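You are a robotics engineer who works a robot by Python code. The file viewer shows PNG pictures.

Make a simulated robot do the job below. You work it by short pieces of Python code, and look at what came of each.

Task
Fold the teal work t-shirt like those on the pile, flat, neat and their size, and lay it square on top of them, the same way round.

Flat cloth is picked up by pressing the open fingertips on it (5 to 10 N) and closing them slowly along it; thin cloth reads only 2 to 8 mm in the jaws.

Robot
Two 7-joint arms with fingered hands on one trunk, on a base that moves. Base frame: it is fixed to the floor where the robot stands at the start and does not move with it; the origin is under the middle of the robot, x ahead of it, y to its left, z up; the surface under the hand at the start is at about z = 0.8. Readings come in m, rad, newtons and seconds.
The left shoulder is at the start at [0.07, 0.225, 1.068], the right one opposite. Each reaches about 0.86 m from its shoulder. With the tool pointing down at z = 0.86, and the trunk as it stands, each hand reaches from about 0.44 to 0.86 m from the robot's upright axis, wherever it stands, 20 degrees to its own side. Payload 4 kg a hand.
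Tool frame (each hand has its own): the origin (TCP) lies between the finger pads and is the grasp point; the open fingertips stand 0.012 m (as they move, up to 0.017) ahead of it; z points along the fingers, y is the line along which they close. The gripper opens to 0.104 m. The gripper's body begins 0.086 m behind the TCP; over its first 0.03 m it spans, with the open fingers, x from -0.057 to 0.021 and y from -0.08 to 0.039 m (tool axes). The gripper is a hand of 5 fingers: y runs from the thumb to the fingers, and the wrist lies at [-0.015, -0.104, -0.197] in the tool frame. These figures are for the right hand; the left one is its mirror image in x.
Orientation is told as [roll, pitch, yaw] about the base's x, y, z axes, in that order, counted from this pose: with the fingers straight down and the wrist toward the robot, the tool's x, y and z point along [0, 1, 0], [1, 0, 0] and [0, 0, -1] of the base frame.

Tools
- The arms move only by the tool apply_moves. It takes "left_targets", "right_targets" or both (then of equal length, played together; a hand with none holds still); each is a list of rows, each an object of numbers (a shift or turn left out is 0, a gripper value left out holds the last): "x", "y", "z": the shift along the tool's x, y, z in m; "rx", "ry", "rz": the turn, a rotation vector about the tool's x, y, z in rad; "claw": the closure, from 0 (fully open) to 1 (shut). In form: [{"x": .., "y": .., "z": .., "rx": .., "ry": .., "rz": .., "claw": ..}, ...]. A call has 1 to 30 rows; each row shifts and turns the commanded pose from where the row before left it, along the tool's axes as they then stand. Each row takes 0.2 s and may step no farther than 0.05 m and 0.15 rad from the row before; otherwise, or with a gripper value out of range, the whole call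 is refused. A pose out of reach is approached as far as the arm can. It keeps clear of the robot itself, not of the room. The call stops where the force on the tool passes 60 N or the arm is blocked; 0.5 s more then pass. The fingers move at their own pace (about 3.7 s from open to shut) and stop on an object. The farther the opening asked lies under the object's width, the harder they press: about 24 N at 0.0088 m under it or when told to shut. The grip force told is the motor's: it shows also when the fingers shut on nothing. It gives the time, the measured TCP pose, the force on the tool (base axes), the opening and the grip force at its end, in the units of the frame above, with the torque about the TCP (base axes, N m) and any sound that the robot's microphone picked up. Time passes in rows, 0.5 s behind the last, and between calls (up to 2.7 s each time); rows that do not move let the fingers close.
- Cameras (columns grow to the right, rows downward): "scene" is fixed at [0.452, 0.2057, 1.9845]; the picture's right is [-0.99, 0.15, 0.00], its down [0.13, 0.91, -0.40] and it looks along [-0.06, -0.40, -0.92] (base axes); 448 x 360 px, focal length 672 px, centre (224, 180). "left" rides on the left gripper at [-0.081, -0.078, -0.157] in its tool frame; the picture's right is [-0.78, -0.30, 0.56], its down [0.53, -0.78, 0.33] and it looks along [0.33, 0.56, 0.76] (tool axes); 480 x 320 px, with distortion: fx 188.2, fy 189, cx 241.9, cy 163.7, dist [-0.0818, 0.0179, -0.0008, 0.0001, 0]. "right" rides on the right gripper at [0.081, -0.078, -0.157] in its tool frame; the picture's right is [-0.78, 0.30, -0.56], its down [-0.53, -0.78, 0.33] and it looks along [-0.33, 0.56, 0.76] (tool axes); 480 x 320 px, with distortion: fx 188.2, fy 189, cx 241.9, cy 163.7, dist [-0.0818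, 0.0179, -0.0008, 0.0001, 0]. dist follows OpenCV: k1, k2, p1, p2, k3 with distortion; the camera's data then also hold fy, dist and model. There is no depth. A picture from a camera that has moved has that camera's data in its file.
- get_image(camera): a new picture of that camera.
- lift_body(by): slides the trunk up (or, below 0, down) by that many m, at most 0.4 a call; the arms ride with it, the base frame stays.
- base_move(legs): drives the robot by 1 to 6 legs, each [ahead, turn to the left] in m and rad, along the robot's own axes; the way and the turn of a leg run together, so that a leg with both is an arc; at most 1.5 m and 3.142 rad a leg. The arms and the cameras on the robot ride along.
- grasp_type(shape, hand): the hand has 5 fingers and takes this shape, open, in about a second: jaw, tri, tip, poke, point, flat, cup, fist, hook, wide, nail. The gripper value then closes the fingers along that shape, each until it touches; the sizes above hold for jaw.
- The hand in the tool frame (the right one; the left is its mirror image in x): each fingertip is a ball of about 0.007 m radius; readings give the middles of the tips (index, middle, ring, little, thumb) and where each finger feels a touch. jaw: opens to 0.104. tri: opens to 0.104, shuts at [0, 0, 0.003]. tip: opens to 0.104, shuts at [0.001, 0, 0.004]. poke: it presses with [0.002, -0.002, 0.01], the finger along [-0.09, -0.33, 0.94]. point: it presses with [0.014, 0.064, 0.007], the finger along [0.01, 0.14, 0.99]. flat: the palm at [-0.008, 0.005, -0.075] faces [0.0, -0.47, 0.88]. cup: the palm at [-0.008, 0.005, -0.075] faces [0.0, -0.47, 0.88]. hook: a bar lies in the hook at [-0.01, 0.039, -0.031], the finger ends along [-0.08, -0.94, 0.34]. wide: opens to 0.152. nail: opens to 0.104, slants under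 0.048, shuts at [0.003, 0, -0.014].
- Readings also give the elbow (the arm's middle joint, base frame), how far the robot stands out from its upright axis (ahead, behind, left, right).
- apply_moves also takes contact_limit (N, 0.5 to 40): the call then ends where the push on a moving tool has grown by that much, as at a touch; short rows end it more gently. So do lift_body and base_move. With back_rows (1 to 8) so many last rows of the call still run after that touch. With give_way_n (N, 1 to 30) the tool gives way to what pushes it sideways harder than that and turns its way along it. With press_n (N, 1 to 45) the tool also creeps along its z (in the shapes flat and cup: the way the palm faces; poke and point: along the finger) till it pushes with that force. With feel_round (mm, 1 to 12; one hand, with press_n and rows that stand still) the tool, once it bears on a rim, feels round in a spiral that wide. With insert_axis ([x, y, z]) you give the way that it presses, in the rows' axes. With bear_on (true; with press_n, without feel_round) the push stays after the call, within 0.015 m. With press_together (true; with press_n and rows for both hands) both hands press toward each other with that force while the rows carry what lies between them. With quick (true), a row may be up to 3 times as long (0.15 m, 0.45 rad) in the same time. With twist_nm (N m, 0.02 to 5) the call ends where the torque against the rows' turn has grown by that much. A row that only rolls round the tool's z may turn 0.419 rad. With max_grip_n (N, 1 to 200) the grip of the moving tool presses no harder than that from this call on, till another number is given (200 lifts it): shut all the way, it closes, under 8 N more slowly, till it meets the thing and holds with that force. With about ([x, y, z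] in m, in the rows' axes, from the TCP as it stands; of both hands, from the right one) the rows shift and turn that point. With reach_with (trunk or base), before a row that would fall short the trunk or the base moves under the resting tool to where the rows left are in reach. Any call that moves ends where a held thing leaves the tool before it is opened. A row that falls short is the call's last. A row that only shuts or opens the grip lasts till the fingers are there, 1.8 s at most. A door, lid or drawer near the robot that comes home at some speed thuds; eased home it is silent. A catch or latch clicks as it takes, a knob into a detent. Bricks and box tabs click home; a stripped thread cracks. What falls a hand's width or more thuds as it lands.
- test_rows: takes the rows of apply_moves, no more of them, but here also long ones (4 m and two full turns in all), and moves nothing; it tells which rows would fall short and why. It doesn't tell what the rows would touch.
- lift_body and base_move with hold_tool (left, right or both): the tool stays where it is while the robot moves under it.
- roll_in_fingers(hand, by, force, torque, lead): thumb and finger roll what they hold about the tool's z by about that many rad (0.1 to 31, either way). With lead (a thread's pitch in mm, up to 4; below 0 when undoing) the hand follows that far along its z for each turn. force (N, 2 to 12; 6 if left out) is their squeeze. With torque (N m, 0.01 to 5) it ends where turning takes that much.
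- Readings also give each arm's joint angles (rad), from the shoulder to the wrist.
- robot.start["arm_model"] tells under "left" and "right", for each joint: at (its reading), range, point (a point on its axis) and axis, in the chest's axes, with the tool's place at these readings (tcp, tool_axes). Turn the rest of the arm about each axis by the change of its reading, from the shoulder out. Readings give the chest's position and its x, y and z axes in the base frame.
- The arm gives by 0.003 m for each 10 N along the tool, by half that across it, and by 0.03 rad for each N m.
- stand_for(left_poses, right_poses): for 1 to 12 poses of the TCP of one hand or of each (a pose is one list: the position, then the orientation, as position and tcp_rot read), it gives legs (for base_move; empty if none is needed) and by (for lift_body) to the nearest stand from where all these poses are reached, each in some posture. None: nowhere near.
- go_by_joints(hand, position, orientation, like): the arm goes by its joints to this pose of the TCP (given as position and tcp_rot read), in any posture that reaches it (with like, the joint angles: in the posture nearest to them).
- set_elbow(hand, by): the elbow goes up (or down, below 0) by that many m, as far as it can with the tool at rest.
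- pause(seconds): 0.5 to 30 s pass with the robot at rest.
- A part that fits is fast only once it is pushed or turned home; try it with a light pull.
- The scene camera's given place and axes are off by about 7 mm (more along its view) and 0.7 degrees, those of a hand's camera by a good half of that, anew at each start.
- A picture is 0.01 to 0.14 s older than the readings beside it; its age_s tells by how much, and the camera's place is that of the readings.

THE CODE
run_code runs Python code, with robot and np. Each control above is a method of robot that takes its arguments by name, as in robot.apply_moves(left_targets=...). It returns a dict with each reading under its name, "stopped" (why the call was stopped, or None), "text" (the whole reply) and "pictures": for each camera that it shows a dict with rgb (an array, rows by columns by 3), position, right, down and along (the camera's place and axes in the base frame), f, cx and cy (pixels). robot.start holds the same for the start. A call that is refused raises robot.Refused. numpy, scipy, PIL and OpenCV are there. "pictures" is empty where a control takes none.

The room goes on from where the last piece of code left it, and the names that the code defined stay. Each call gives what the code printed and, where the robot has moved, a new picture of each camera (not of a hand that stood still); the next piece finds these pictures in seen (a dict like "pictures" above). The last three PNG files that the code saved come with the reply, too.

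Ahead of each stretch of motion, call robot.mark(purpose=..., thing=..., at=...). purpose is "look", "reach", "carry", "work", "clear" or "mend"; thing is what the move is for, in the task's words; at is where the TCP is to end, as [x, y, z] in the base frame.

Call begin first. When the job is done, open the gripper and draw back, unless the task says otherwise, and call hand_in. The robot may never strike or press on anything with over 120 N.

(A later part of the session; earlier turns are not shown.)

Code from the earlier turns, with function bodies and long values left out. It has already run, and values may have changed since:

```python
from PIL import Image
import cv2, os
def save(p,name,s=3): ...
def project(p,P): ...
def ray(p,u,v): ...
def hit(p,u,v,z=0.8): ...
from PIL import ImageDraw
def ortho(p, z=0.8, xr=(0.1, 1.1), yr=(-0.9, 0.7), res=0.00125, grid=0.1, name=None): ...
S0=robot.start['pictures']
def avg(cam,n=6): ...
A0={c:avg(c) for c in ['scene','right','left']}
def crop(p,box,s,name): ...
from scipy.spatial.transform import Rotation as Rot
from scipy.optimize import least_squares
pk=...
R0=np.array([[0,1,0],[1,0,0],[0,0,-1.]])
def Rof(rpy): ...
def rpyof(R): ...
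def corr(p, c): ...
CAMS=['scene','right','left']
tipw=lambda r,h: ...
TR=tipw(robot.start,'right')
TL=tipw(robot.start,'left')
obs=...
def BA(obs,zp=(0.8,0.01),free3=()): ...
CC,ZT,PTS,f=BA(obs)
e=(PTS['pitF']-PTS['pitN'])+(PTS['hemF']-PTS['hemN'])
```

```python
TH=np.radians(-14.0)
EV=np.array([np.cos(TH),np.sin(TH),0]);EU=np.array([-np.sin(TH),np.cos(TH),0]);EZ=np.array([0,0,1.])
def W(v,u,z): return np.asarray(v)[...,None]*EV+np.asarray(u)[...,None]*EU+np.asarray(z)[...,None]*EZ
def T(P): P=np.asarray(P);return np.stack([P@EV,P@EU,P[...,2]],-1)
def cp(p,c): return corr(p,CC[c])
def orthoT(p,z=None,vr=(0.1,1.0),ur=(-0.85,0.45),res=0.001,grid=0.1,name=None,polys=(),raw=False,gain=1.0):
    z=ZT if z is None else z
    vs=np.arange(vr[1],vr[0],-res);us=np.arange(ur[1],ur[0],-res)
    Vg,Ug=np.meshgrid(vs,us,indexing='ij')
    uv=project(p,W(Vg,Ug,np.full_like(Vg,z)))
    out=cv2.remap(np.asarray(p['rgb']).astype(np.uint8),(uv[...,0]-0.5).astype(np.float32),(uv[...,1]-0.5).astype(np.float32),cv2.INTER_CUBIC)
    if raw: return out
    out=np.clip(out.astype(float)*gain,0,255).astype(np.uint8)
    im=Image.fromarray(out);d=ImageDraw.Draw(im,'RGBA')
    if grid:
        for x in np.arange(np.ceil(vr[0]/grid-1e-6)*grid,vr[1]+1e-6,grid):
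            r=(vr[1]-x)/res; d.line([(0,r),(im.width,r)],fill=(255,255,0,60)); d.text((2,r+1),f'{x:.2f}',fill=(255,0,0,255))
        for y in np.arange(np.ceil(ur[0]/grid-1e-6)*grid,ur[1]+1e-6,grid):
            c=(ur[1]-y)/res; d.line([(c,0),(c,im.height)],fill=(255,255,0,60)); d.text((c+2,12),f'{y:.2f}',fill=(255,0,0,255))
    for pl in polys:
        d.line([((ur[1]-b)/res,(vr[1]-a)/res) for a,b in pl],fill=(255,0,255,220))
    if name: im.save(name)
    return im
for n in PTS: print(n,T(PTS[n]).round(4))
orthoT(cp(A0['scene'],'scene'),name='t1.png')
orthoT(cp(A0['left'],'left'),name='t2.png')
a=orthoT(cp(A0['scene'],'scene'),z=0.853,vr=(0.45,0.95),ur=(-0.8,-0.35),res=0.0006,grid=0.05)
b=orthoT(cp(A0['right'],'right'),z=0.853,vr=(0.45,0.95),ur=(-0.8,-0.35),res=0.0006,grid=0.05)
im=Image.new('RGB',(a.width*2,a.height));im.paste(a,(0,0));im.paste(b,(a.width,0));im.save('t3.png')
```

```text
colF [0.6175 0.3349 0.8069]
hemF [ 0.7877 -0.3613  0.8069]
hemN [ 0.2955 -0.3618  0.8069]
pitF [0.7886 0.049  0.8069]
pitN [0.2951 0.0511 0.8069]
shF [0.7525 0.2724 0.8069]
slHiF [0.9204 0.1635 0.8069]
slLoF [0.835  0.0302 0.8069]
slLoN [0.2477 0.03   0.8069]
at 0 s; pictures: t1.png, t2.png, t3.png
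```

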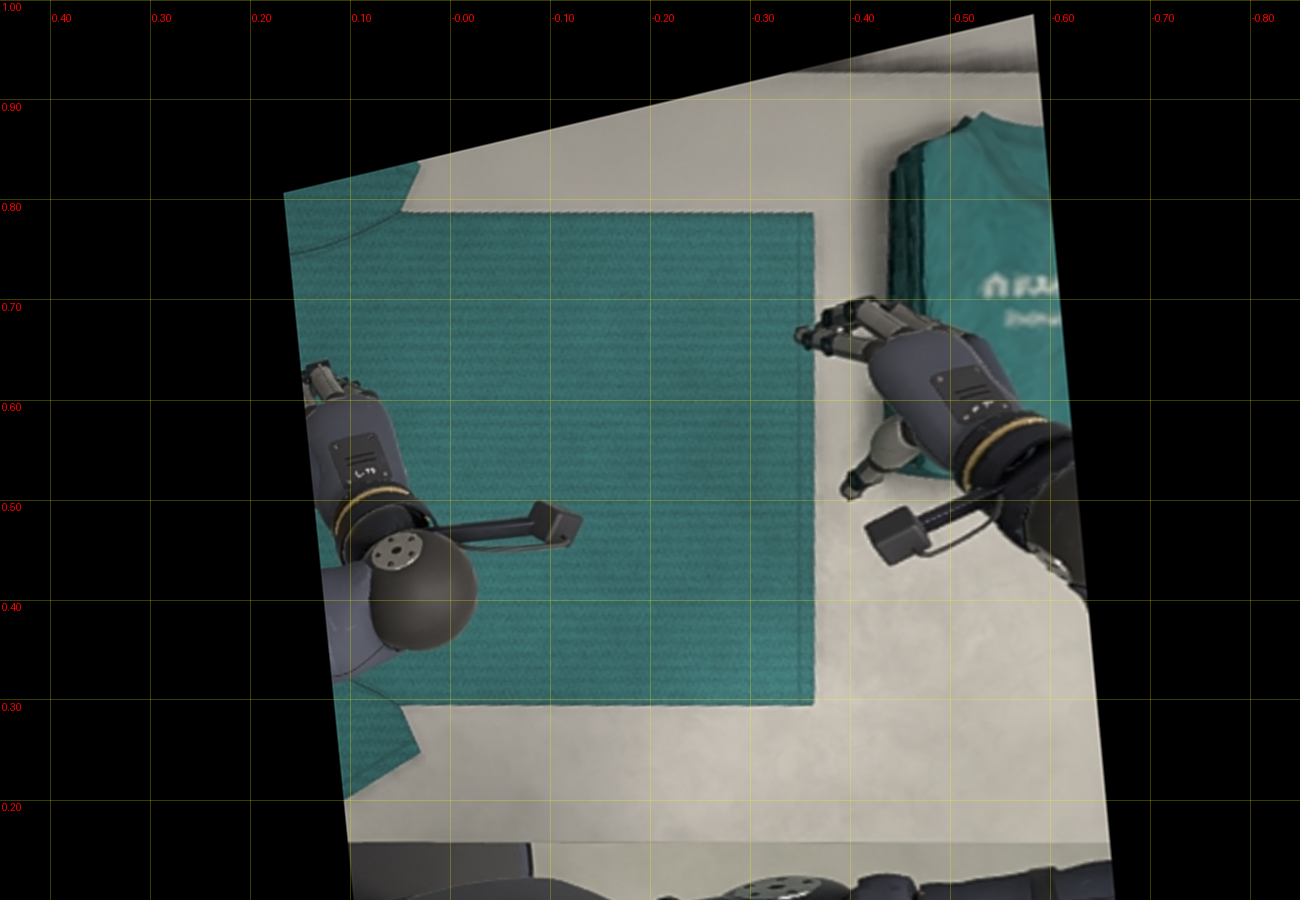

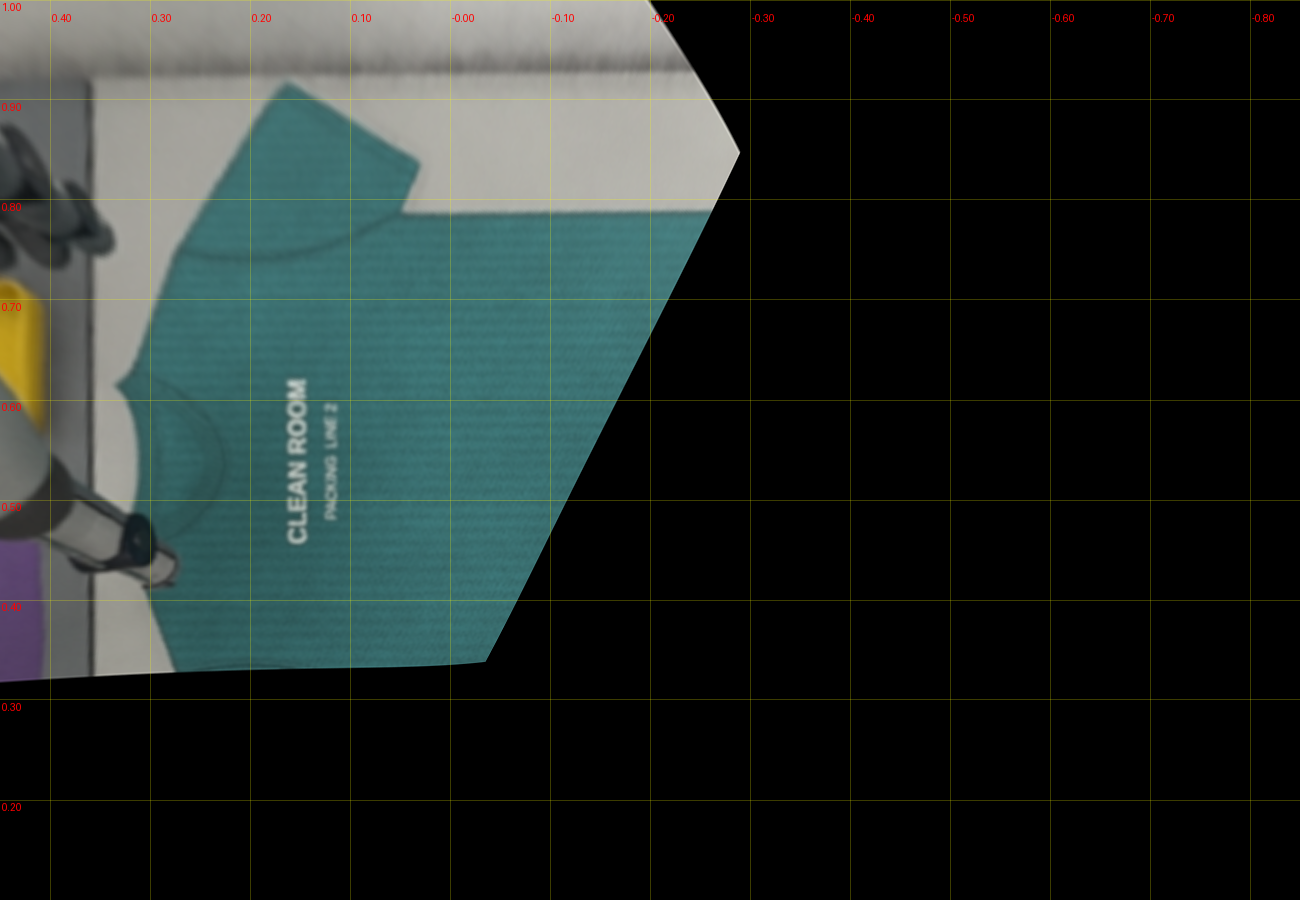

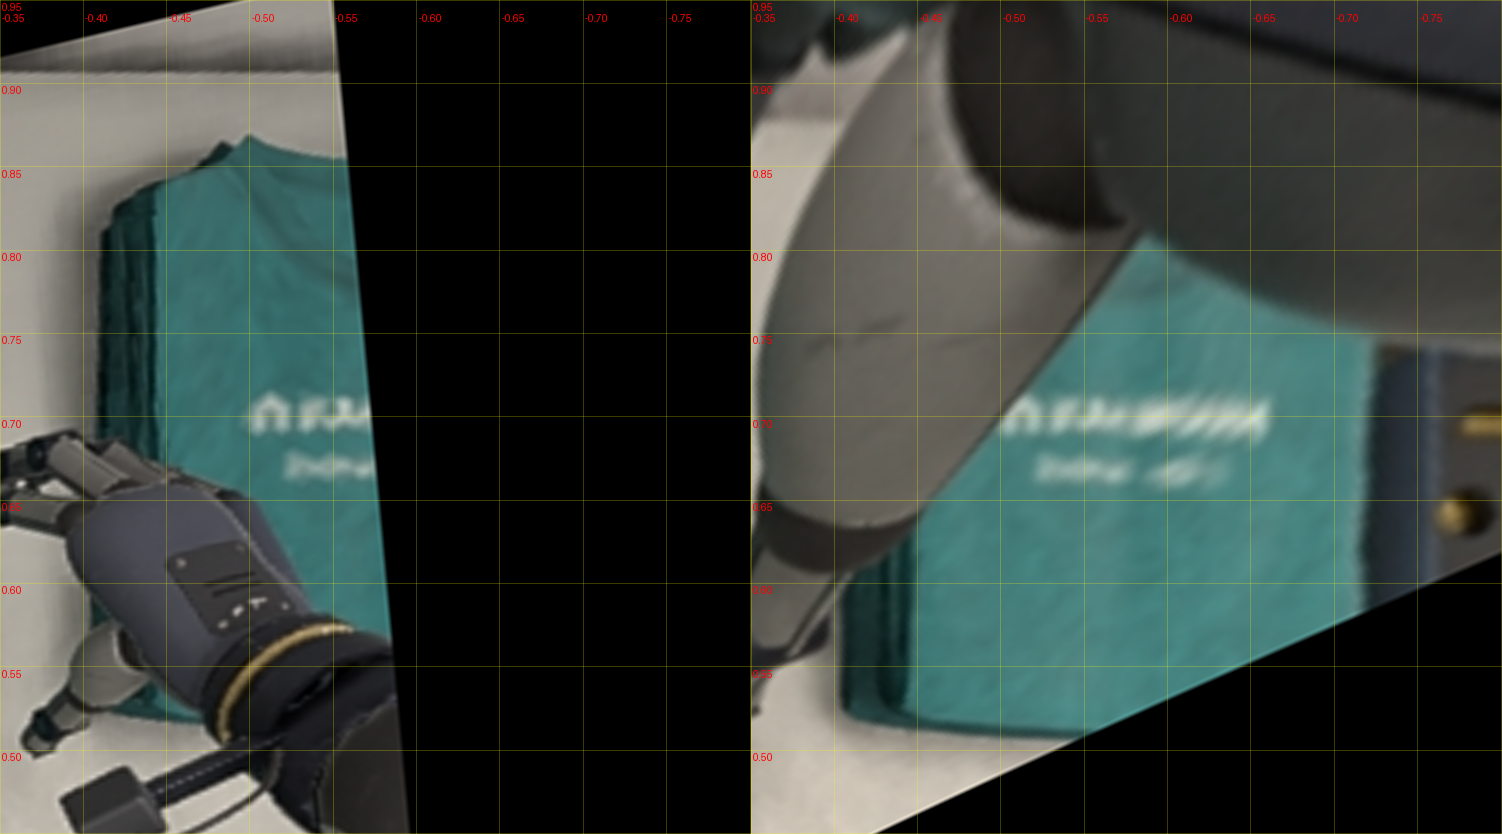

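```python
AM=robot.start['arm_model']
def fk(h,q,full=False):
    m=AM[h];R=np.eye(3);t=np.zeros(3);pts=[];axs=[]
    for i in range(7):
        a=np.array(m['axis'][i]);a=a/np.linalg.norm(a);p=np.array(m['point'][i])
        pts.append(R@p+t);axs.append(R@a)
        Ri=Rot.from_rotvec(a*(q[i]-m['at'][i])).as_matrix()
        t=R@(p-Ri@p)+t;R=R@Ri
    P=R@np.array(m['tcp'])+t;Rt=R@np.array(m['tool_axes']).T
    return (P,Rt,np.array(pts),np.array(axs)) if full else (P,Rt)
def ik(h,P,R,chest,q0=None,margin=0.05,wq=0.002):
    # chest=(x,y,z,heading)
    C=Rot.from_euler('z',chest[3]).as_matrix()
    Pc=C.T@(np.asarray(P)-np.array(chest[:3]));Rc=C.T@R
    rg=np.array(AM[h]['range']);lo=rg[:,0]+margin;hi=rg[:,1]-margin
    q0=np.clip(np.array(AM[h]['at'] if q0 is None else q0,float),lo+1e-4,hi-1e-4)
    q=q0.copy()
    for it in range(80):
        p,r,pts,axs=fk(h,q,True)
        e=np.r_[Pc-p,0.2*Rot.from_matrix(Rc@r.T).as_rotvec()]
        if np.linalg.norm(e)<2e-4: break
        J=np.vstack([np.cross(axs,p-pts).T,0.2*axs.T])
        free=np.ones(7,bool)
        for k in range(3):
            Jf=J*free
            dq=Jf.T@np.linalg.solve(Jf@Jf.T+1e-4*np.eye(6),e)
            blk=((q<=lo+1e-6)&(dq<0))|((q>=hi-1e-6)&(dq>0))
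            if not blk.any(): break
            free&=~blk
        n=np.abs(dq).max()
        if n>0.25: dq*=0.25/n
        q=np.clip(q+dq,lo,hi)
    p,r,pts,axs=fk(h,q,True)
    return q,np.linalg.norm(Pc-p),np.linalg.norm(Rot.from_matrix(Rc@r.T).as_rotvec()),(C@pts.T).T+np.array(chest[:3])
def RT(yaw=0,tilt=0,roll=0):
    # yaw from the table's axes; tilt>0: fingers swing toward tool +y (away from the wrist)
    return Rot.from_euler('z',TH+np.radians(yaw)).as_matrix()@Rot.from_euler('y',-np.radians(tilt)).as_matrix()@Rot.from_euler('x',np.radians(roll)).as_matrix()@R0
def rows_for(P0,Ra,poses):
    rows=[]
    for ps in poses:
        P1,R1=ps[0],ps[1]
        d=Ra.T@(np.asarray(P1)-P0);w=Rot.from_matrix(Ra.T@R1).as_rotvec()
        row=dict(x=float(d[0]),y=float(d[1]),z=float(d[2]),rx=float(w[0]),ry=float(w[1]),rz=float(w[2]))
        if len(ps)>2 and ps[2] is not None: row['claw']=float(ps[2])
        rows.append(row);P0=np.asarray(P1,float);Ra=R1
    return rows
ST=robot.start
def cur(h): return np.array(ST[h+'_position']),Rof(ST[h+'_tcp_rot'])
print(RT(0,30)[:,2])
seq=[(0.682,0.86,0),(0.682,0.815,0),(0.55,0.96,0),(0.42,1.09,0),(0.55,0.96,0),(0.69,0.82,0),(0.41,0.815,0),(0.66,1.08,0),(0.40,0.82,0),(0.40,0.82,25),(0.30,0.82,0)]
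L=rows_for(*cur('left'),[(W(v,0.27,z),RT(0,t)) for v,z,t in seq])
Rr=rows_for(*cur('right'),[(W(v,-0.335,z),RT(0,t)) for v,z,t in seq])
r=robot.test_rows(left_targets=L,right_targets=Rr);print(r['text'])
for zc in (1.068,1.168,1.268):
  print('chest',zc)
  for h,u in (('left',0.27),('right',-0.335)):
    q=None
    for v,z,t in seq:
        q,e1,e2,pts=ik(h,W(v,u,z),RT(0,t),(0,0,zc,0),q)
        print(' ',h,v,z,t,q.round(2),round(e1,3),round(e2,3),pts[3].round(2))
```

```text
[ 0.48514786 -0.12096095 -0.8660254 ]
left hand would fall short: row 11 (row 11: joint 4 at its end (1 is at the shoulder); short by 0.093 m and 0.401 rad; the last pose is in reach with the trunk moved by 0.1 m; with reach_with the robot looks for a place from which the rows are in reach)
right hand would fall short: row 9, 10, 11 (row 9: joint 4 at its end (1 is at the shoulder); short by 0.006 m and 0.0 rad; the last pose is in reach with the trunk moved by 0.15 m; with reach_with the robot looks for a place from which the rows are in reach)
left fingertips at the last pose, as now bent (base frame): [[0.411, 0.17, 0.817], [0.416, 0.186, 0.816], [0.421, 0.202, 0.82], [0.422, 0.217, 0.839], [0.299, 0.204, 0.818]]
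right fingertips at the last pose, as now bent (base frame): [[0.268, -0.406, 0.817], [0.264, -0.422, 0.816], [0.26, -0.439, 0.82], [0.255, -0.453, 0.839], [0.153, -0.383, 0.818]]
chest 1.068
  left 0.682 0.86 0 [ 1.53  0.38 -1.53  1.1   1.19 -1.01  0.58] 0.0 0.0 [0.38 0.33 1.06]
  left 0.682 0.815 0 [ 1.46  0.37 -1.55  1.08  1.15 -0.94  0.6 ] 0.0 0.0 [0.38 0.33 1.03]
  left 0.55 0.96 0 [ 1.7   0.7  -1.47  1.74  1.23 -1.28  0.84] 0.0 0.0 [0.33 0.42 1.1 ]
  left 0.42 1.09 0 [ 1.97  0.88 -1.3   2.01  1.54 -1.59  0.92] 0.0 0.0 [0.28 0.47 1.16]
  left 0.55 0.96 0 [ 1.7   0.7  -1.47  1.74  1.23 -1.28  0.83] 0.0 0.0 [0.33 0.42 1.1 ]
  left 0.69 0.82 0 [ 1.47  0.34 -1.55  1.03  1.17 -0.94  0.56] 0.0 0.0 [0.39 0.32 1.04]
  left 0.41 0.815 0 [ 1.44  1.01 -1.63  2.29  0.81 -1.19  1.19] 0.0 0.0 [0.26 0.49 1.04]
  left 0.66 1.08 0 [ 1.87  0.33 -1.43  0.98  1.41 -1.34  0.43] 0.0 0.0 [0.37 0.31 1.17]
  left 0.4 0.82 0 [ 1.48  1.03 -1.67  2.33  0.82 -1.19  1.21] 0.0 0.0 [0.26 0.5  1.05]
  left 0.4 0.82 25 [ 1.06  1.16 -1.54  2.46  0.04 -1.08  1.43] 0.008 0.014 [0.2  0.52 1.  ]
  left 0.3 0.82 0 [ 0.94  1.16 -1.08  2.46  0.95 -1.37  0.98] 0.029 0.144 [0.2  0.52 0.99]
  right 0.682 0.86 0 [-0.71  2.08  0.3   1.58  1.53 -0.57  0.74] 0.0 0.0 [ 0.19 -0.51  1.18]
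  right 0.682 0.815 0 [-0.83  2.1   0.29  1.56  1.43 -0.47  0.85] 0.0 0.0 [ 0.21 -0.51  1.17]
  right 0.55 0.96 0 [ 0.36  1.92 -0.29  2.05  1.48 -0.98  0.74] 0.0 0.001 [ 0.05 -0.54  1.17]
  right 0.42 1.09 0 [ 0.84  2.29 -0.37  2.19  1.98 -1.17  0.54] 0.0 0.0 [-0.08 -0.48  1.22]
  right 0.55 0.96 0 [ 0.31  1.97 -0.29  2.05  1.5  -0.93  0.75] 0.0 0.0 [ 0.05 -0.53  1.19]
  right 0.69 0.82 0 [-0.86  2.09  0.37  1.53  1.46 -0.5   0.8 ] 0.0 0.0 [ 0.21 -0.51  1.16]
  right 0.41 0.815 0 [ 0.37  2.18 -1.04  2.46  0.52 -0.47  1.57] 0.005 0.022 [ 0.02 -0.51  1.23]
  right 0.66 1.08 0 [-0.24  2.35  0.11  1.46  2.15 -0.87  0.32] 0.0 0.0 [ 0.14 -0.46  1.29]
  right 0.4 0.82 0 [ 0.45  2.19 -1.1   2.46  0.63 -0.44  1.44] 0.009 0.044 [-0.   -0.5   1.23]
  right 0.4 0.82 25 [ 1.23  2.24 -2.03  2.46 -0.69 -0.42  2.09] 0.021 0.101 [-0.11 -0.5   1.12]
  right 0.3 0.82 0 [ 0.63  2.42 -1.57  2.46 -0.64  0.01  2.44] 0.036 0.197 [-0.07 -0.46  1.26]
chest 1.168
  left 0.682 0.86 0 [ 1.39  0.34 -1.61  1.03  1.11 -0.84  0.62] 0.0 0.0 [0.38 0.32 1.11]
  left 0.682 0.815 0 [ 1.32  0.31 -1.63  0.95  1.09 -0.76  0.61] 0.0 0.0 [0.38 0.31 1.09]
  left 0.55 0.96 0 [ 1.56  0.72 -1.59  1.78  1.05 -1.12  0.93] 0.0 0.0 [0.33 0.43 1.16]
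  left 0.42 1.09 0 [ 1.82  0.96 -1.43  2.19  1.35 -1.42  1.02] 0.0 0.0 [0.27 0.48 1.22]
  left 0.55 0.96 0 [ 1.56  0.72 -1.59  1.78  1.05 -1.12  0.93] 0.0 0.0 [0.33 0.43 1.17]
  left 0.69 0.82 0 [ 1.34  0.28 -1.63  0.9   1.13 -0.76  0.57] 0.0 0.0 [0.38 0.3  1.09]
  left 0.41 0.815 0 [ 1.24  0.96 -1.75  2.17  0.51 -1.05  1.29] 0.0 0.0 [0.26 0.48 1.1 ]
  left 0.66 1.08 0 [ 1.75  0.42 -1.53  1.17  1.34 -1.18  0.56] 0.0 0.0 [0.37 0.34 1.22]
  left 0.4 0.82 0 [ 1.3   0.97 -1.82  2.21  0.5  -1.05  1.33] 0.0 0.0 [0.26 0.49 1.11]
  left 0.4 0.82 25 [ 1.01  1.06 -1.82  2.29 -0.35 -1.05  1.69] 0.0 0.0 [0.22 0.5  1.07]
  left 0.3 0.82 0 [ 1.01  1.18 -1.67  2.46  0.32 -1.13  1.32] 0.008 0.021 [0.19 0.52 1.09]
  right 0.682 0.86 0 [-1.01  2.12  0.34  1.52  1.25 -0.37  1.04] 0.0 0.001 [ 0.23 -0.5   1.25]
  right 0.682 0.815 0 [-1.1   2.3   0.15  1.46  0.85 -0.16  1.64] 0.0 0.0 [ 0.28 -0.47  1.25]
  right 0.55 0.96 0 [-0.23  2.37 -0.42  2.09  0.95 -0.25  1.54] 0.0 0.0 [ 0.14 -0.46  1.39]
  right 0.42 1.09 0 [ 0.64  2.51 -0.67  2.39  1.88 -0.62  0.57] 0.0 0.0 [-0.07 -0.43  1.39]
  right 0.55 0.96 0 [-0.07  2.12 -0.38  2.09  1.16 -0.49  1.15] 0.0 0.0 [ 0.1  -0.51  1.33]
  right 0.69 0.82 0 [-1.1   2.33  0.13  1.43  0.95 -0.13  1.57] 0.0 0.0 [ 0.28 -0.46  1.25]
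  right 0.41 0.815 0 [-0.07  1.93 -0.93  2.35 -0.09 -0.66  2.06] 0.0 0.0 [ 0.09 -0.54  1.27]
  right 0.66 1.08 0 [-0.36  2.52 -0.26  1.58 -0.33  0.41  2.95] 0.007 0.085 [ 0.18 -0.42  1.41]
  right 0.4 0.82 0 [-0.64  2.26 -0.65  2.39 -0.47 -0.8   2.74] 0.0 0.0 [ 0.2  -0.49  1.32]
  right 0.4 0.82 25 [-0.7   1.88 -0.75  2.37 -0.86 -1.32  2.59] 0.0 0.0 [ 0.14 -0.54  1.23]
  right 0.3 0.82 0 [-0.88  2.23 -0.88  2.46 -0.9  -1.15  2.95] 0.016 0.069 [ 0.23 -0.49  1.28]
chest 1.268
  left 0.682 0.86 0 [ 1.25  0.24 -1.68  0.81  1.11 -0.64  0.58] 0.0 0.0 [0.38 0.29 1.16]
  left 0.682 0.815 0 [ 1.17  0.16 -1.67  0.62  1.16 -0.55  0.48] 0.0 0.0 [0.37 0.26 1.14]
  left 0.55 0.96 0 [ 1.42  0.69 -1.71  1.72  0.86 -0.96  1.04] 0.0 0.0 [0.33 0.42 1.23]
  left 0.42 1.09 0 [ 1.66  0.99 -1.6   2.27  1.06 -1.26  1.12] 0.0 0.0 [0.27 0.49 1.29]
  left 0.55 0.96 0 [ 1.43  0.69 -1.72  1.72  0.86 -0.95  1.04] 0.0 0.0 [0.33 0.42 1.23]
  left 0.69 0.82 0 [ 1.19  0.12 -1.7   0.55  1.25 -0.54  0.41] 0.0 0.0 [0.38 0.25 1.14]
  left 0.41 0.815 0 [ 1.07  0.86 -1.84  1.95  0.26 -0.91  1.42] 0.0 0.0 [0.27 0.46 1.15]
  left 0.66 1.08 0 [ 1.65  0.44 -1.68  1.24  1.28 -0.99  0.67] 0.0 0.0 [0.38 0.35 1.29]
  left 0.4 0.82 0 [ 1.14  0.87 -1.93  2.    0.24 -0.91  1.49] 0.0 0.0 [0.27 0.46 1.17]
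  left 0.4 0.82 25 [ 0.82  0.93 -1.84  2.   -0.6  -0.98  1.89] 0.0 0.0 [0.22 0.48 1.12]
  left 0.3 0.82 0 [ 0.96  1.05 -1.94  2.25 -0.02 -1.02  1.56] 0.0 0.0 [0.21 0.5  1.16]
  right 0.682 0.86 0 [-1.1   2.4  -0.02  1.53 -0.13 -0.18  2.74] 0.043 0.007 [ 0.3  -0.45  1.36]
  right 0.682 0.815 0 [-1.1   2.25  0.02  1.49 -0.48 -0.13  2.95] 0.088 0.048 [ 0.26 -0.48  1.34]
  right 0.55 0.96 0 [-0.7   2.47 -0.39  2.03 -0.34 -0.38  2.94] 0.0 0.0 [ 0.25 -0.44  1.45]
  right 0.42 1.09 0 [ 0.24  2.51 -0.83  2.46  0.86 -0.23  1.49] 0.003 0.017 [ 0.02 -0.43  1.52]
  right 0.55 0.96 0 [-0.25  1.76 -0.26  2.03  0.79 -0.64  1.22] 0.0 0.0 [ 0.1  -0.55  1.32]
  right 0.69 0.82 0 [-1.1   2.24  0.05  1.47 -0.5  -0.11  2.95] 0.087 0.066 [ 0.26 -0.48  1.34]
  right 0.41 0.815 0 [-1.1   1.83 -0.13  2.12 -0.35 -0.77  2.33] 0.0 0.0 [ 0.15 -0.54  1.29]
  right 0.66 1.08 0 [-0.56  2.52 -0.27  1.66 -0.29  0.14  2.95] 0.003 0.038 [ 0.23 -0.42  1.48]
  right 0.4 0.82 0 [-1.1   1.92 -0.21  2.15 -0.42 -0.83  2.48] 0.0 0.0 [ 0.18 -0.54  1.3 ]
  right 0.4 0.82 25 [-0.98  1.25 -0.21  2.07 -1.02 -0.9   2.25] 0.0 0.0 [-0.01 -0.54  1.19]
  right 0.3 0.82 0 [-1.1   1.79 -0.45  2.29 -0.67 -1.04  2.48] 0.0 0.0 [ 0.13 -0.55  1.28]
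at 0 s; pictures: scene
```

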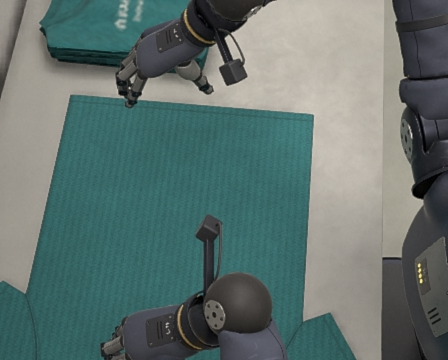

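```python
from scipy.interpolate import CubicSpline, PchipInterpolator
from scipy.spatial.transform import Slerp
LOG=[]
def upd(r):
    global ST
    ST=r;LOG.append(r);return r
def show(r):
    print('stopped',r['stopped'],'t',r['time_s'],'chest',r.get('chest position'))
    for h in ('left','right'):
        print(h,'vuz',T(np.array(r[h+'_position'])).round(4),'rpy',np.degrees(r[h+'_tcp_rot']).round(1),'F',T(np.array(r[h+'_ft_force'])).round(1),'w',r[h+'_width'],'g',r[h+'_gripper_force'],'q',r[h+'_joint angles'])
def ease(n,a=0.25,b=0.25):
    t=(np.arange(2000)+0.5)/2000
    w=np.minimum(1,np.minimum(t/a if a else 1,(1-t)/b if b else 1))*np.ones_like(t)
    w=0.5-0.5*np.cos(np.pi*w)
    s=np.r_[0,np.cumsum(w)];s/=s[-1]
    return np.interp(np.arange(1,n+1)/n,np.arange(2001)/2000,s)
def path(h,wps,n,claw=None,a=0.25,b=0.25,knots=None,start=None):
    # wps: list of (P,R); smooth curve from the present pose
    P0,Ra=cur(h) if start is None else start
    Ps=np.array([P0]+[w[0] for w in wps]);Rs=Rot.from_matrix(np.array([Ra]+[w[1] for w in wps]))
    if knots is None:
        d=np.linalg.norm(np.diff(Ps,axis=0),axis=1)+0.1*(Rs[:-1].inv()*Rs[1:]).magnitude()+1e-6
        k=np.r_[0,np.cumsum(d)];k/=k[-1]
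    else: k=np.array(knots,float)
    s=np.clip(ease(n,a,b),0,1)
    P=(PchipInterpolator(k,T(Ps),axis=0)(s));P=W(P[:,0],P[:,1],P[:,2]);Rr=Slerp(k,Rs)(s).as_matrix()
    cl=[None]*n if claw is None else (claw if hasattr(claw,'__len__') else [claw]*n)
    return [(P[i],Rr[i],cl[i]) for i in range(n)]
def go(L=None,Rr=None,test=False,**kw):
    a={}
    if L is not None: a['left_targets']=rows_for(*cur('left'),L)
    if Rr is not None: a['right_targets']=rows_for(*cur('right'),Rr)
    if test:
        r=robot.test_rows(**a);print(r['text'].split('fingertips')[0]);
        for k,v in a.items(): print(k,'max step',max(np.linalg.norm([x['x'],x['y'],x['z']]) for x in v).round(4),max(np.linalg.norm([x['rx'],x['ry'],x['rz']]) for x in v).round(3))
        return r
    r=upd(robot.apply_moves(**a,**kw));show(r);return r
VC=0.5416;VF=VC+0.14;UL=0.265;UR=-0.335
n=12
L=path('left',[(W(VF-0.02,UL-0.012,0.92),RT()),(W(VF,UL,0.845),RT())],n,claw=list(np.linspace(0.05,0.5,n)))
Rr=path('right',[(W(VF-0.02,UR+0.015,0.93),RT()),(W(VF,UR,0.845),RT())],n,claw=list(np.linspace(0.05,0.5,n)))
go(L,Rr,test=True)
robot.mark(purpose='reach',thing='teal work t-shirt, far fold line at shoulder and hem',at=W(VF,UR,0.815).tolist())
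r=go(L,Rr)
```

```text
every row is in reach
left 
left_targets max step 0.037 0.035
right_targets max step 0.0391 0.036
stopped None t 2.9 chest [0.0002, -0.0002, 1.0683]
left vuz [0.6813 0.2648 0.8441] rpy [  0.    0.2 -13.8] F [-0.9  0.8  0.9] w 0.0485 g 0.0 q [1.497, 0.368, -1.52, 1.105, 1.157, -1.005, 0.597]
right vuz [ 0.6817 -0.3354  0.8444] rpy [  0.1   0.  -14. ] F [-1.4  1.1 -1.1] w 0.0492 g 0.1 q [-0.738, 2.098, 0.278, 1.578, 1.506, -0.524, 0.771]
at 3 s; pictures: scene, right, left
```

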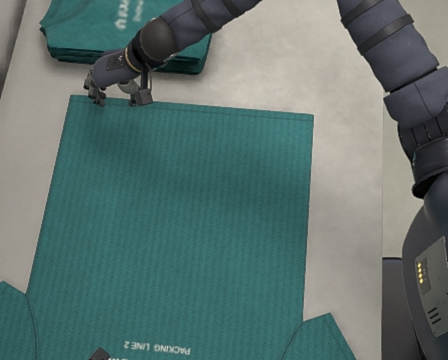

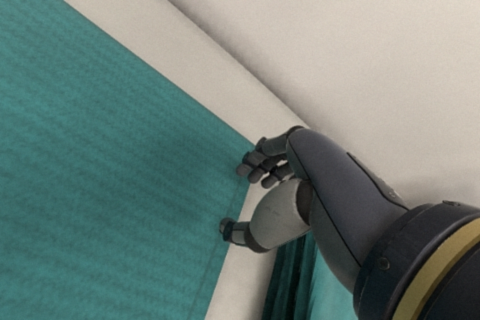

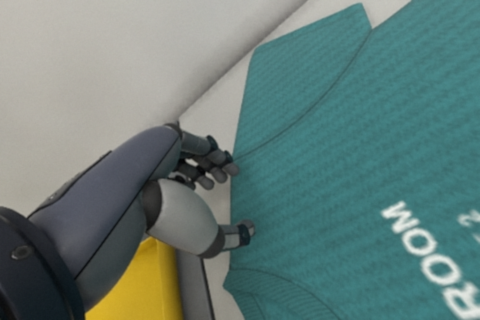

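```python
S1=dict(seen);ST1=ST
def circ(v,u,r=0.007): return [(v+r*np.cos(a),u+r*np.sin(a)) for a in np.linspace(0,2*np.pi,17)]
def tips_polys(h): return [circ(*T(p)[:2]) for p in tipw(ST,h)]
a=orthoT(cp(S1['left'],'left'),vr=(0.45,0.95),ur=(0.0,0.4),res=0.0006,grid=0.05,polys=tips_polys('left'))
b=orthoT(cp(S1['right'],'right'),vr=(0.45,0.95),ur=(-0.55,-0.15),res=0.0006,grid=0.05,polys=tips_polys('right'))
def side(ims,name):
    im=Image.new('RGB',(sum(i.width for i in ims),max(i.height for i in ims)));x=0
    for i in ims: im.paste(i,(x,0));x+=i.width
    im.save(name)
side([a,b],'t1.png')
save(S1['left'],'l.png');save(S1['right'],'r.png')
print(ST['left_fingertips'],ST['right_fingertips'])
```

```text
[[-0.0058, 0.0321, 0.0042], [0.0116, 0.0335, 0.004], [0.0274, 0.0329, -0.0003], [0.0415, 0.036, -0.0121], [-0.0007, -0.0285, 0.0032]] [[0.006, 0.0316, 0.0043], [-0.0113, 0.0322, 0.0036], [-0.0269, 0.0346, -0.0003], [-0.0422, 0.0357, -0.0115], [0.0, -0.0294, 0.0031]]
at 3 s; pictures: t1.png, l.png, r.png
```

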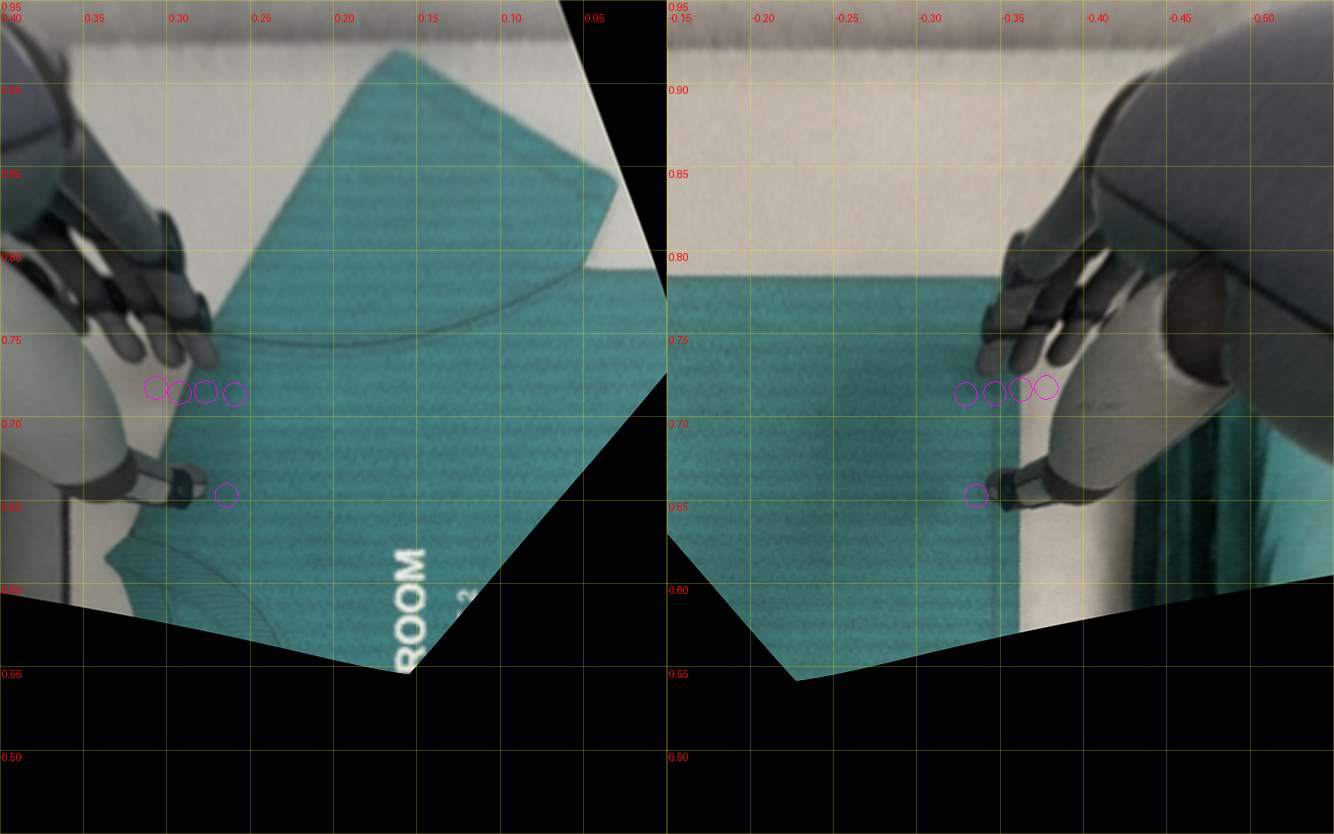

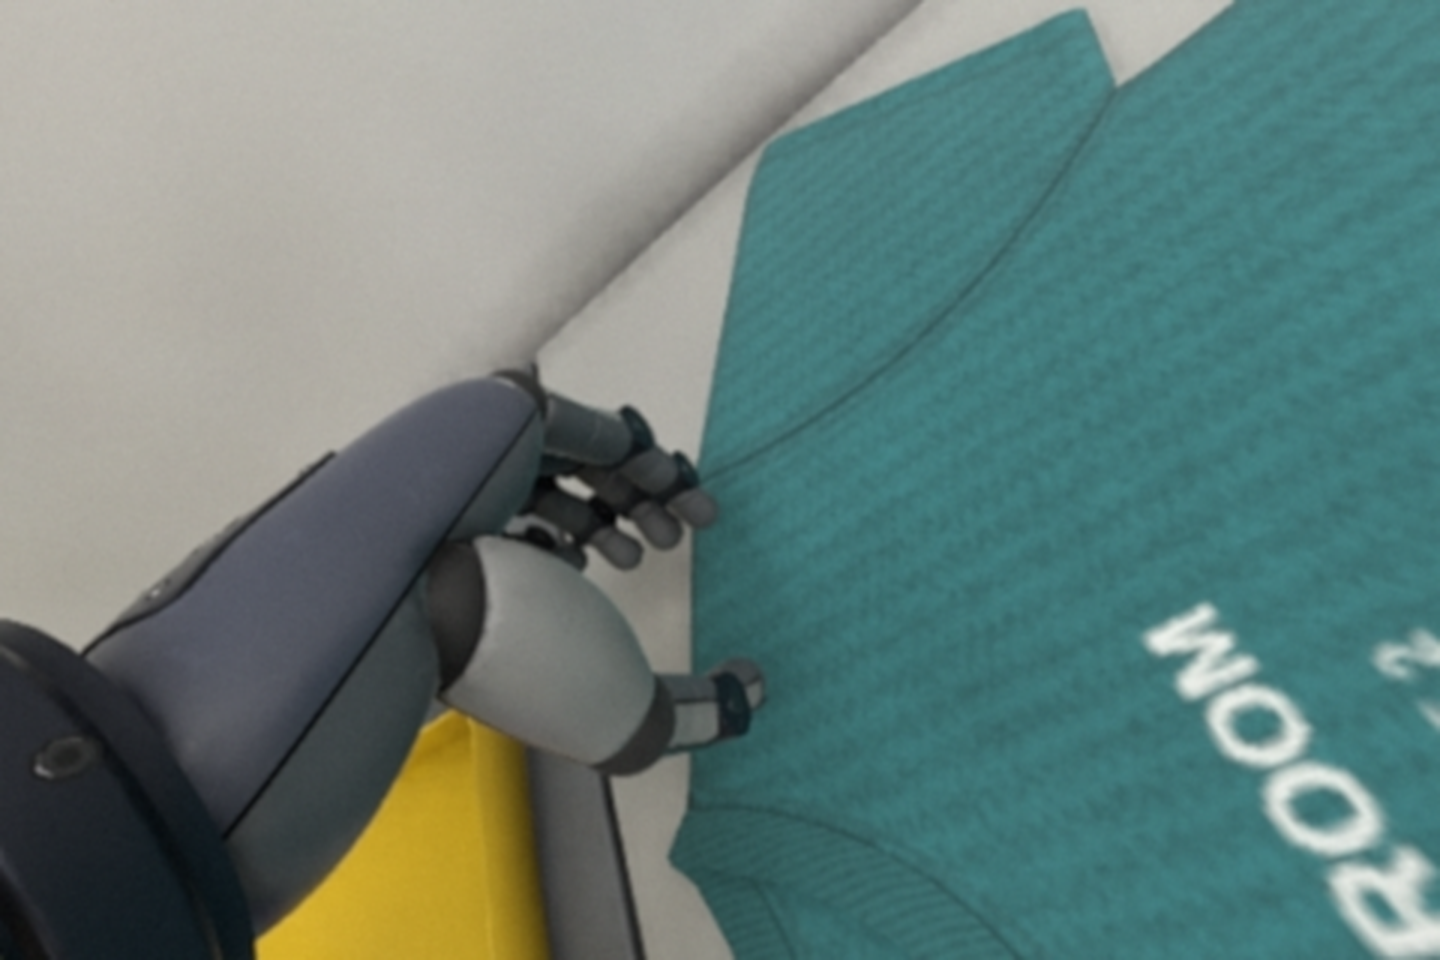

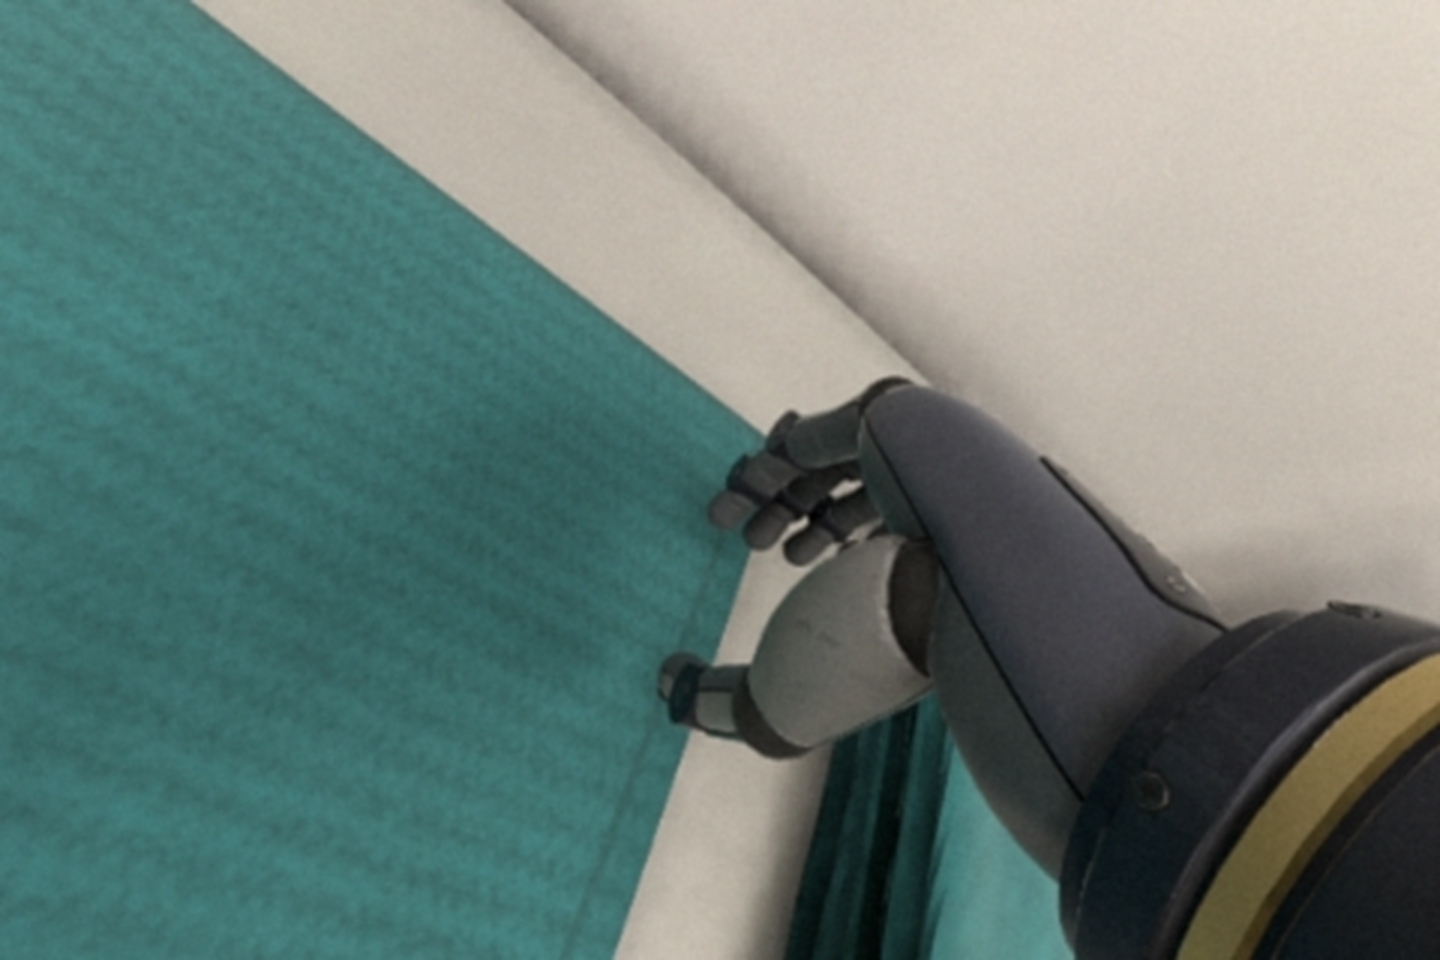

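```python
UL=0.262
L=path('left',[(W(VF-0.001,UL,0.824),RT())],3,a=0.1,b=0.4);Rr=path('right',[(W(VF-0.001,UR,0.824),RT())],3,a=0.1,b=0.4)
r=go(L,Rr)
r=upd(robot.apply_moves(left_targets=[{}]*7,right_targets=[{}]*7,press_n=7));show(r);print(r['text'])
```

```text
stopped None t 4.1 chest [0.0001, -0.0, 1.0683]
left vuz [0.6806 0.2623 0.8245] rpy [  0.   -0.1 -14.1] F [-0.3  1.8  0.8] w 0.0518 g 0.1 q [1.464, 0.365, -1.527, 1.107, 1.126, -0.974, 0.609]
right vuz [ 0.68   -0.3342  0.8244] rpy [  0.    0.  -13.9] F [-2.2 -0.2  0. ] w 0.0514 g 0.0 q [-0.787, 2.105, 0.274, 1.581, 1.447, -0.48, 0.84]
stopped None t 5.7 chest [-0.0008, 0.0004, 1.0684]
left vuz [0.6802 0.2624 0.814 ] rpy [  0.   -0.2 -14.2] F [-0.7  0.2  2.6] w 0.0518 g 0.0 q [1.445, 0.361, -1.529, 1.098, 1.112, -0.956, 0.613]
right vuz [ 0.6811 -0.3342  0.813 ] rpy [  0.   -0.3 -14. ] F [-2.4 -2.3  5.6] w 0.0518 g 0.0 q [-0.829, 2.112, 0.279, 1.569, 1.41, -0.45, 0.88]
time_s: 5.7
left_position: [0.7235, 0.09, 0.814]
left_tcp_rot: [0.0, -0.003, -0.248]
left_ft_force: [-0.6, 0.4, 2.6]
left_mean force: [-0.12, 1.8, 1.6]
left_ft_torque: [0.03, 0.11, 0.14]
left_width: 0.0518
left_gripper_force: 0.0
left_shape: jaw
left_fingertips: [[-0.0066, 0.0326, 0.0043], [0.0107, 0.033, 0.0037], [0.0274, 0.0329, -0.0003], [0.0415, 0.036, -0.0121], [0.0004, -0.0331, 0.0029]]
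left_joint angles: [1.445, 0.361, -1.529, 1.098, 1.112, -0.956, 0.613]
left_elbow: [0.383, 0.323, 1.03]
right_position: [0.58, -0.489, 0.813]
right_tcp_rot: [0.0, -0.005, -0.244]
right_ft_force: [-2.9, -1.6, 5.6]
right_mean force: [-1.27, -0.27, 1.89]
right_ft_torque: [0.13, -0.3, -0.06]
right_width: 0.0518
right_gripper_force: 0.0
right_shape: jaw
right_fingertips: [[0.0057, 0.0331, 0.0035], [-0.0113, 0.0322, 0.0036], [-0.0269, 0.0346, -0.0003], [-0.0422, 0.0357, -0.0115], [-0.0006, -0.0336, 0.0028]]
right_joint angles: [-0.829, 2.112, 0.279, 1.569, 1.41, -0.45, 0.88]
right_elbow: [0.212, -0.505, 1.172]
left joints allow a turn about the tool's z of: [0.873, -1.396]
right joints allow a turn about the tool's z of: [1.571, 0.0]
trunk travel left (down, up): [-0.563, 0.377]
robot x, y, heading: [0.0036, -0.0031, 0.003]
stands out: [0.79, 0.27, 0.39, 0.58]
chest position: [-0.0008, 0.0004, 1.0684]
chest axes: [[1.0, -0.0001, 0.0009], [0.0001, 1.0, -0.0004], [-0.0009, 0.0004, 1.0]]
at 6 s; pictures: scene, right, left
```

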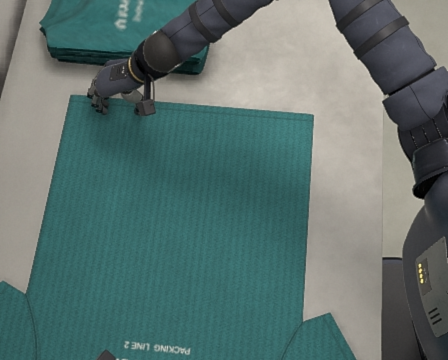

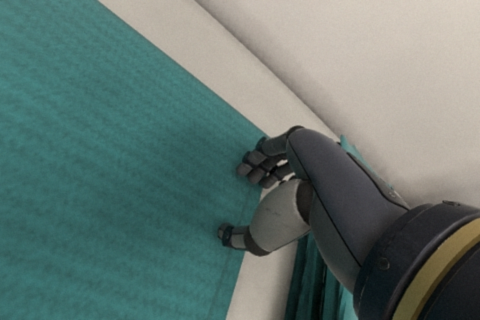

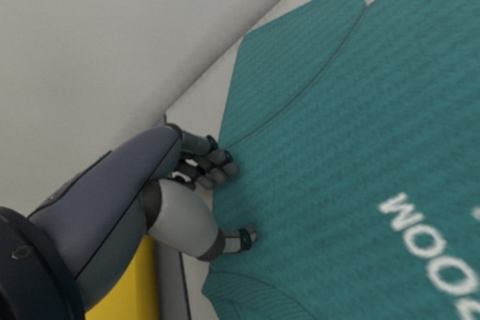

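```python
rows=[{}]*5+[{'claw':float(c)} for c in np.linspace(0.54,1.0,13)]+[{'claw':1.0}]*2
r=upd(robot.apply_moves(left_targets=rows,right_targets=rows,press_n=7));show(r);print(r['text'])
```

```text
stopped None t 11.1 chest [-0.0018, 0.0005, 1.0683]
left vuz [0.68   0.2621 0.8125] rpy [ -0.1  -0.5 -14.2] F [-1.1  0.6  7.1] w 0.01 g 23.3 q [1.44, 0.361, -1.527, 1.098, 1.105, -0.949, 0.614]
right vuz [ 0.6806 -0.3334  0.812 ] rpy [  0.1  -0.5 -14. ] F [-0.7 -2.3  7.7] w 0.0074 g 24.2 q [-0.834, 2.112, 0.281, 1.571, 1.398, -0.443, 0.894]
time_s: 11.1
left_position: [0.7232, 0.0898, 0.8125]
left_tcp_rot: [-0.002, -0.009, -0.248]
left_ft_force: [-0.9, 0.8, 7.1]
left_mean force: [-0.59, 0.58, 6.4]
left_ft_torque: [-0.04, 0.04, 0.13]
left_width: 0.01
left_gripper_force: 23.3
left_shape: jaw
left_fingertips: [[-0.006, 0.0121, 0.0027], [0.0109, 0.0129, 0.0026], [0.0269, 0.0091, 0.0011], [0.0428, 0.0109, -0.0128], [-0.0005, -0.003, 0.0003]]
left_joint angles: [1.44, 0.361, -1.527, 1.098, 1.105, -0.949, 0.614]
left_elbow: [0.383, 0.323, 1.028]
right_position: [0.5797, -0.4881, 0.812]
right_tcp_rot: [0.002, -0.009, -0.244]
right_ft_force: [-1.2, -2.1, 7.7]
right_mean force: [-0.72, -0.25, 6.64]
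right_ft_torque: [0.25, -0.09, 0.13]
right_width: 0.0074
right_gripper_force: 24.2
right_shape: jaw
right_fingertips: [[0.0062, 0.0114, 0.0035], [-0.0102, 0.0085, 0.0036], [-0.0277, 0.0067, -0.0003], [-0.0431, 0.0089, -0.0117], [0.0015, -0.0019, 0.0001]]
right_joint angles: [-0.834, 2.112, 0.281, 1.571, 1.398, -0.443, 0.894]
right_elbow: [0.212, -0.505, 1.171]
left joints allow a turn about the tool's z of: [0.873, -1.396]
right joints allow a turn about the tool's z of: [1.571, 0.0]
trunk travel left (down, up): [-0.563, 0.377]
robot x, y, heading: [0.0036, -0.0031, 0.003]
stands out: [0.78, 0.27, 0.39, 0.58]
chest position: [-0.0018, 0.0005, 1.0683]
chest axes: [[1.0, 0.0, 0.0019], [0.0, 1.0, -0.0006], [-0.0019, 0.0006, 1.0]]
at 11 s; pictures: scene, right, left
```

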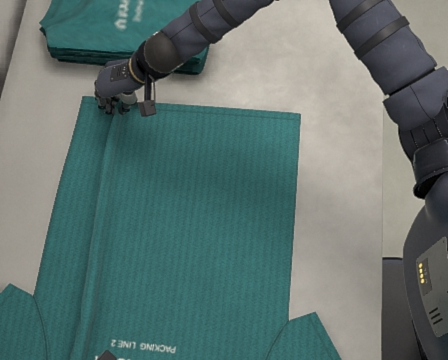

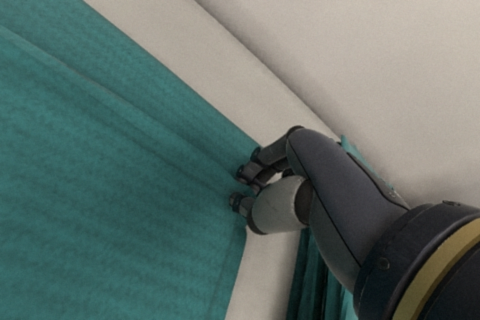

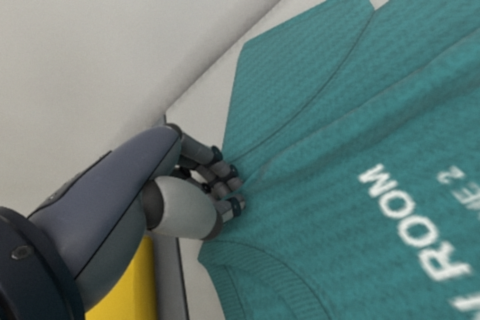

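```python
S2=dict(seen);ST2=ST
side([crop(S2['left'],(150,100,330,280),4,'x.png'),crop(S2['right'],(150,100,330,280),4,'x.png')],'t1.png')
orthoT(cp(S2['scene'],'scene'),z=0.803,vr=(0.15,0.95),ur=(-0.65,0.2),res=0.0008,name='t2.png')
```

```text
at 11 s; pictures: x.png, t1.png, t2.png
```

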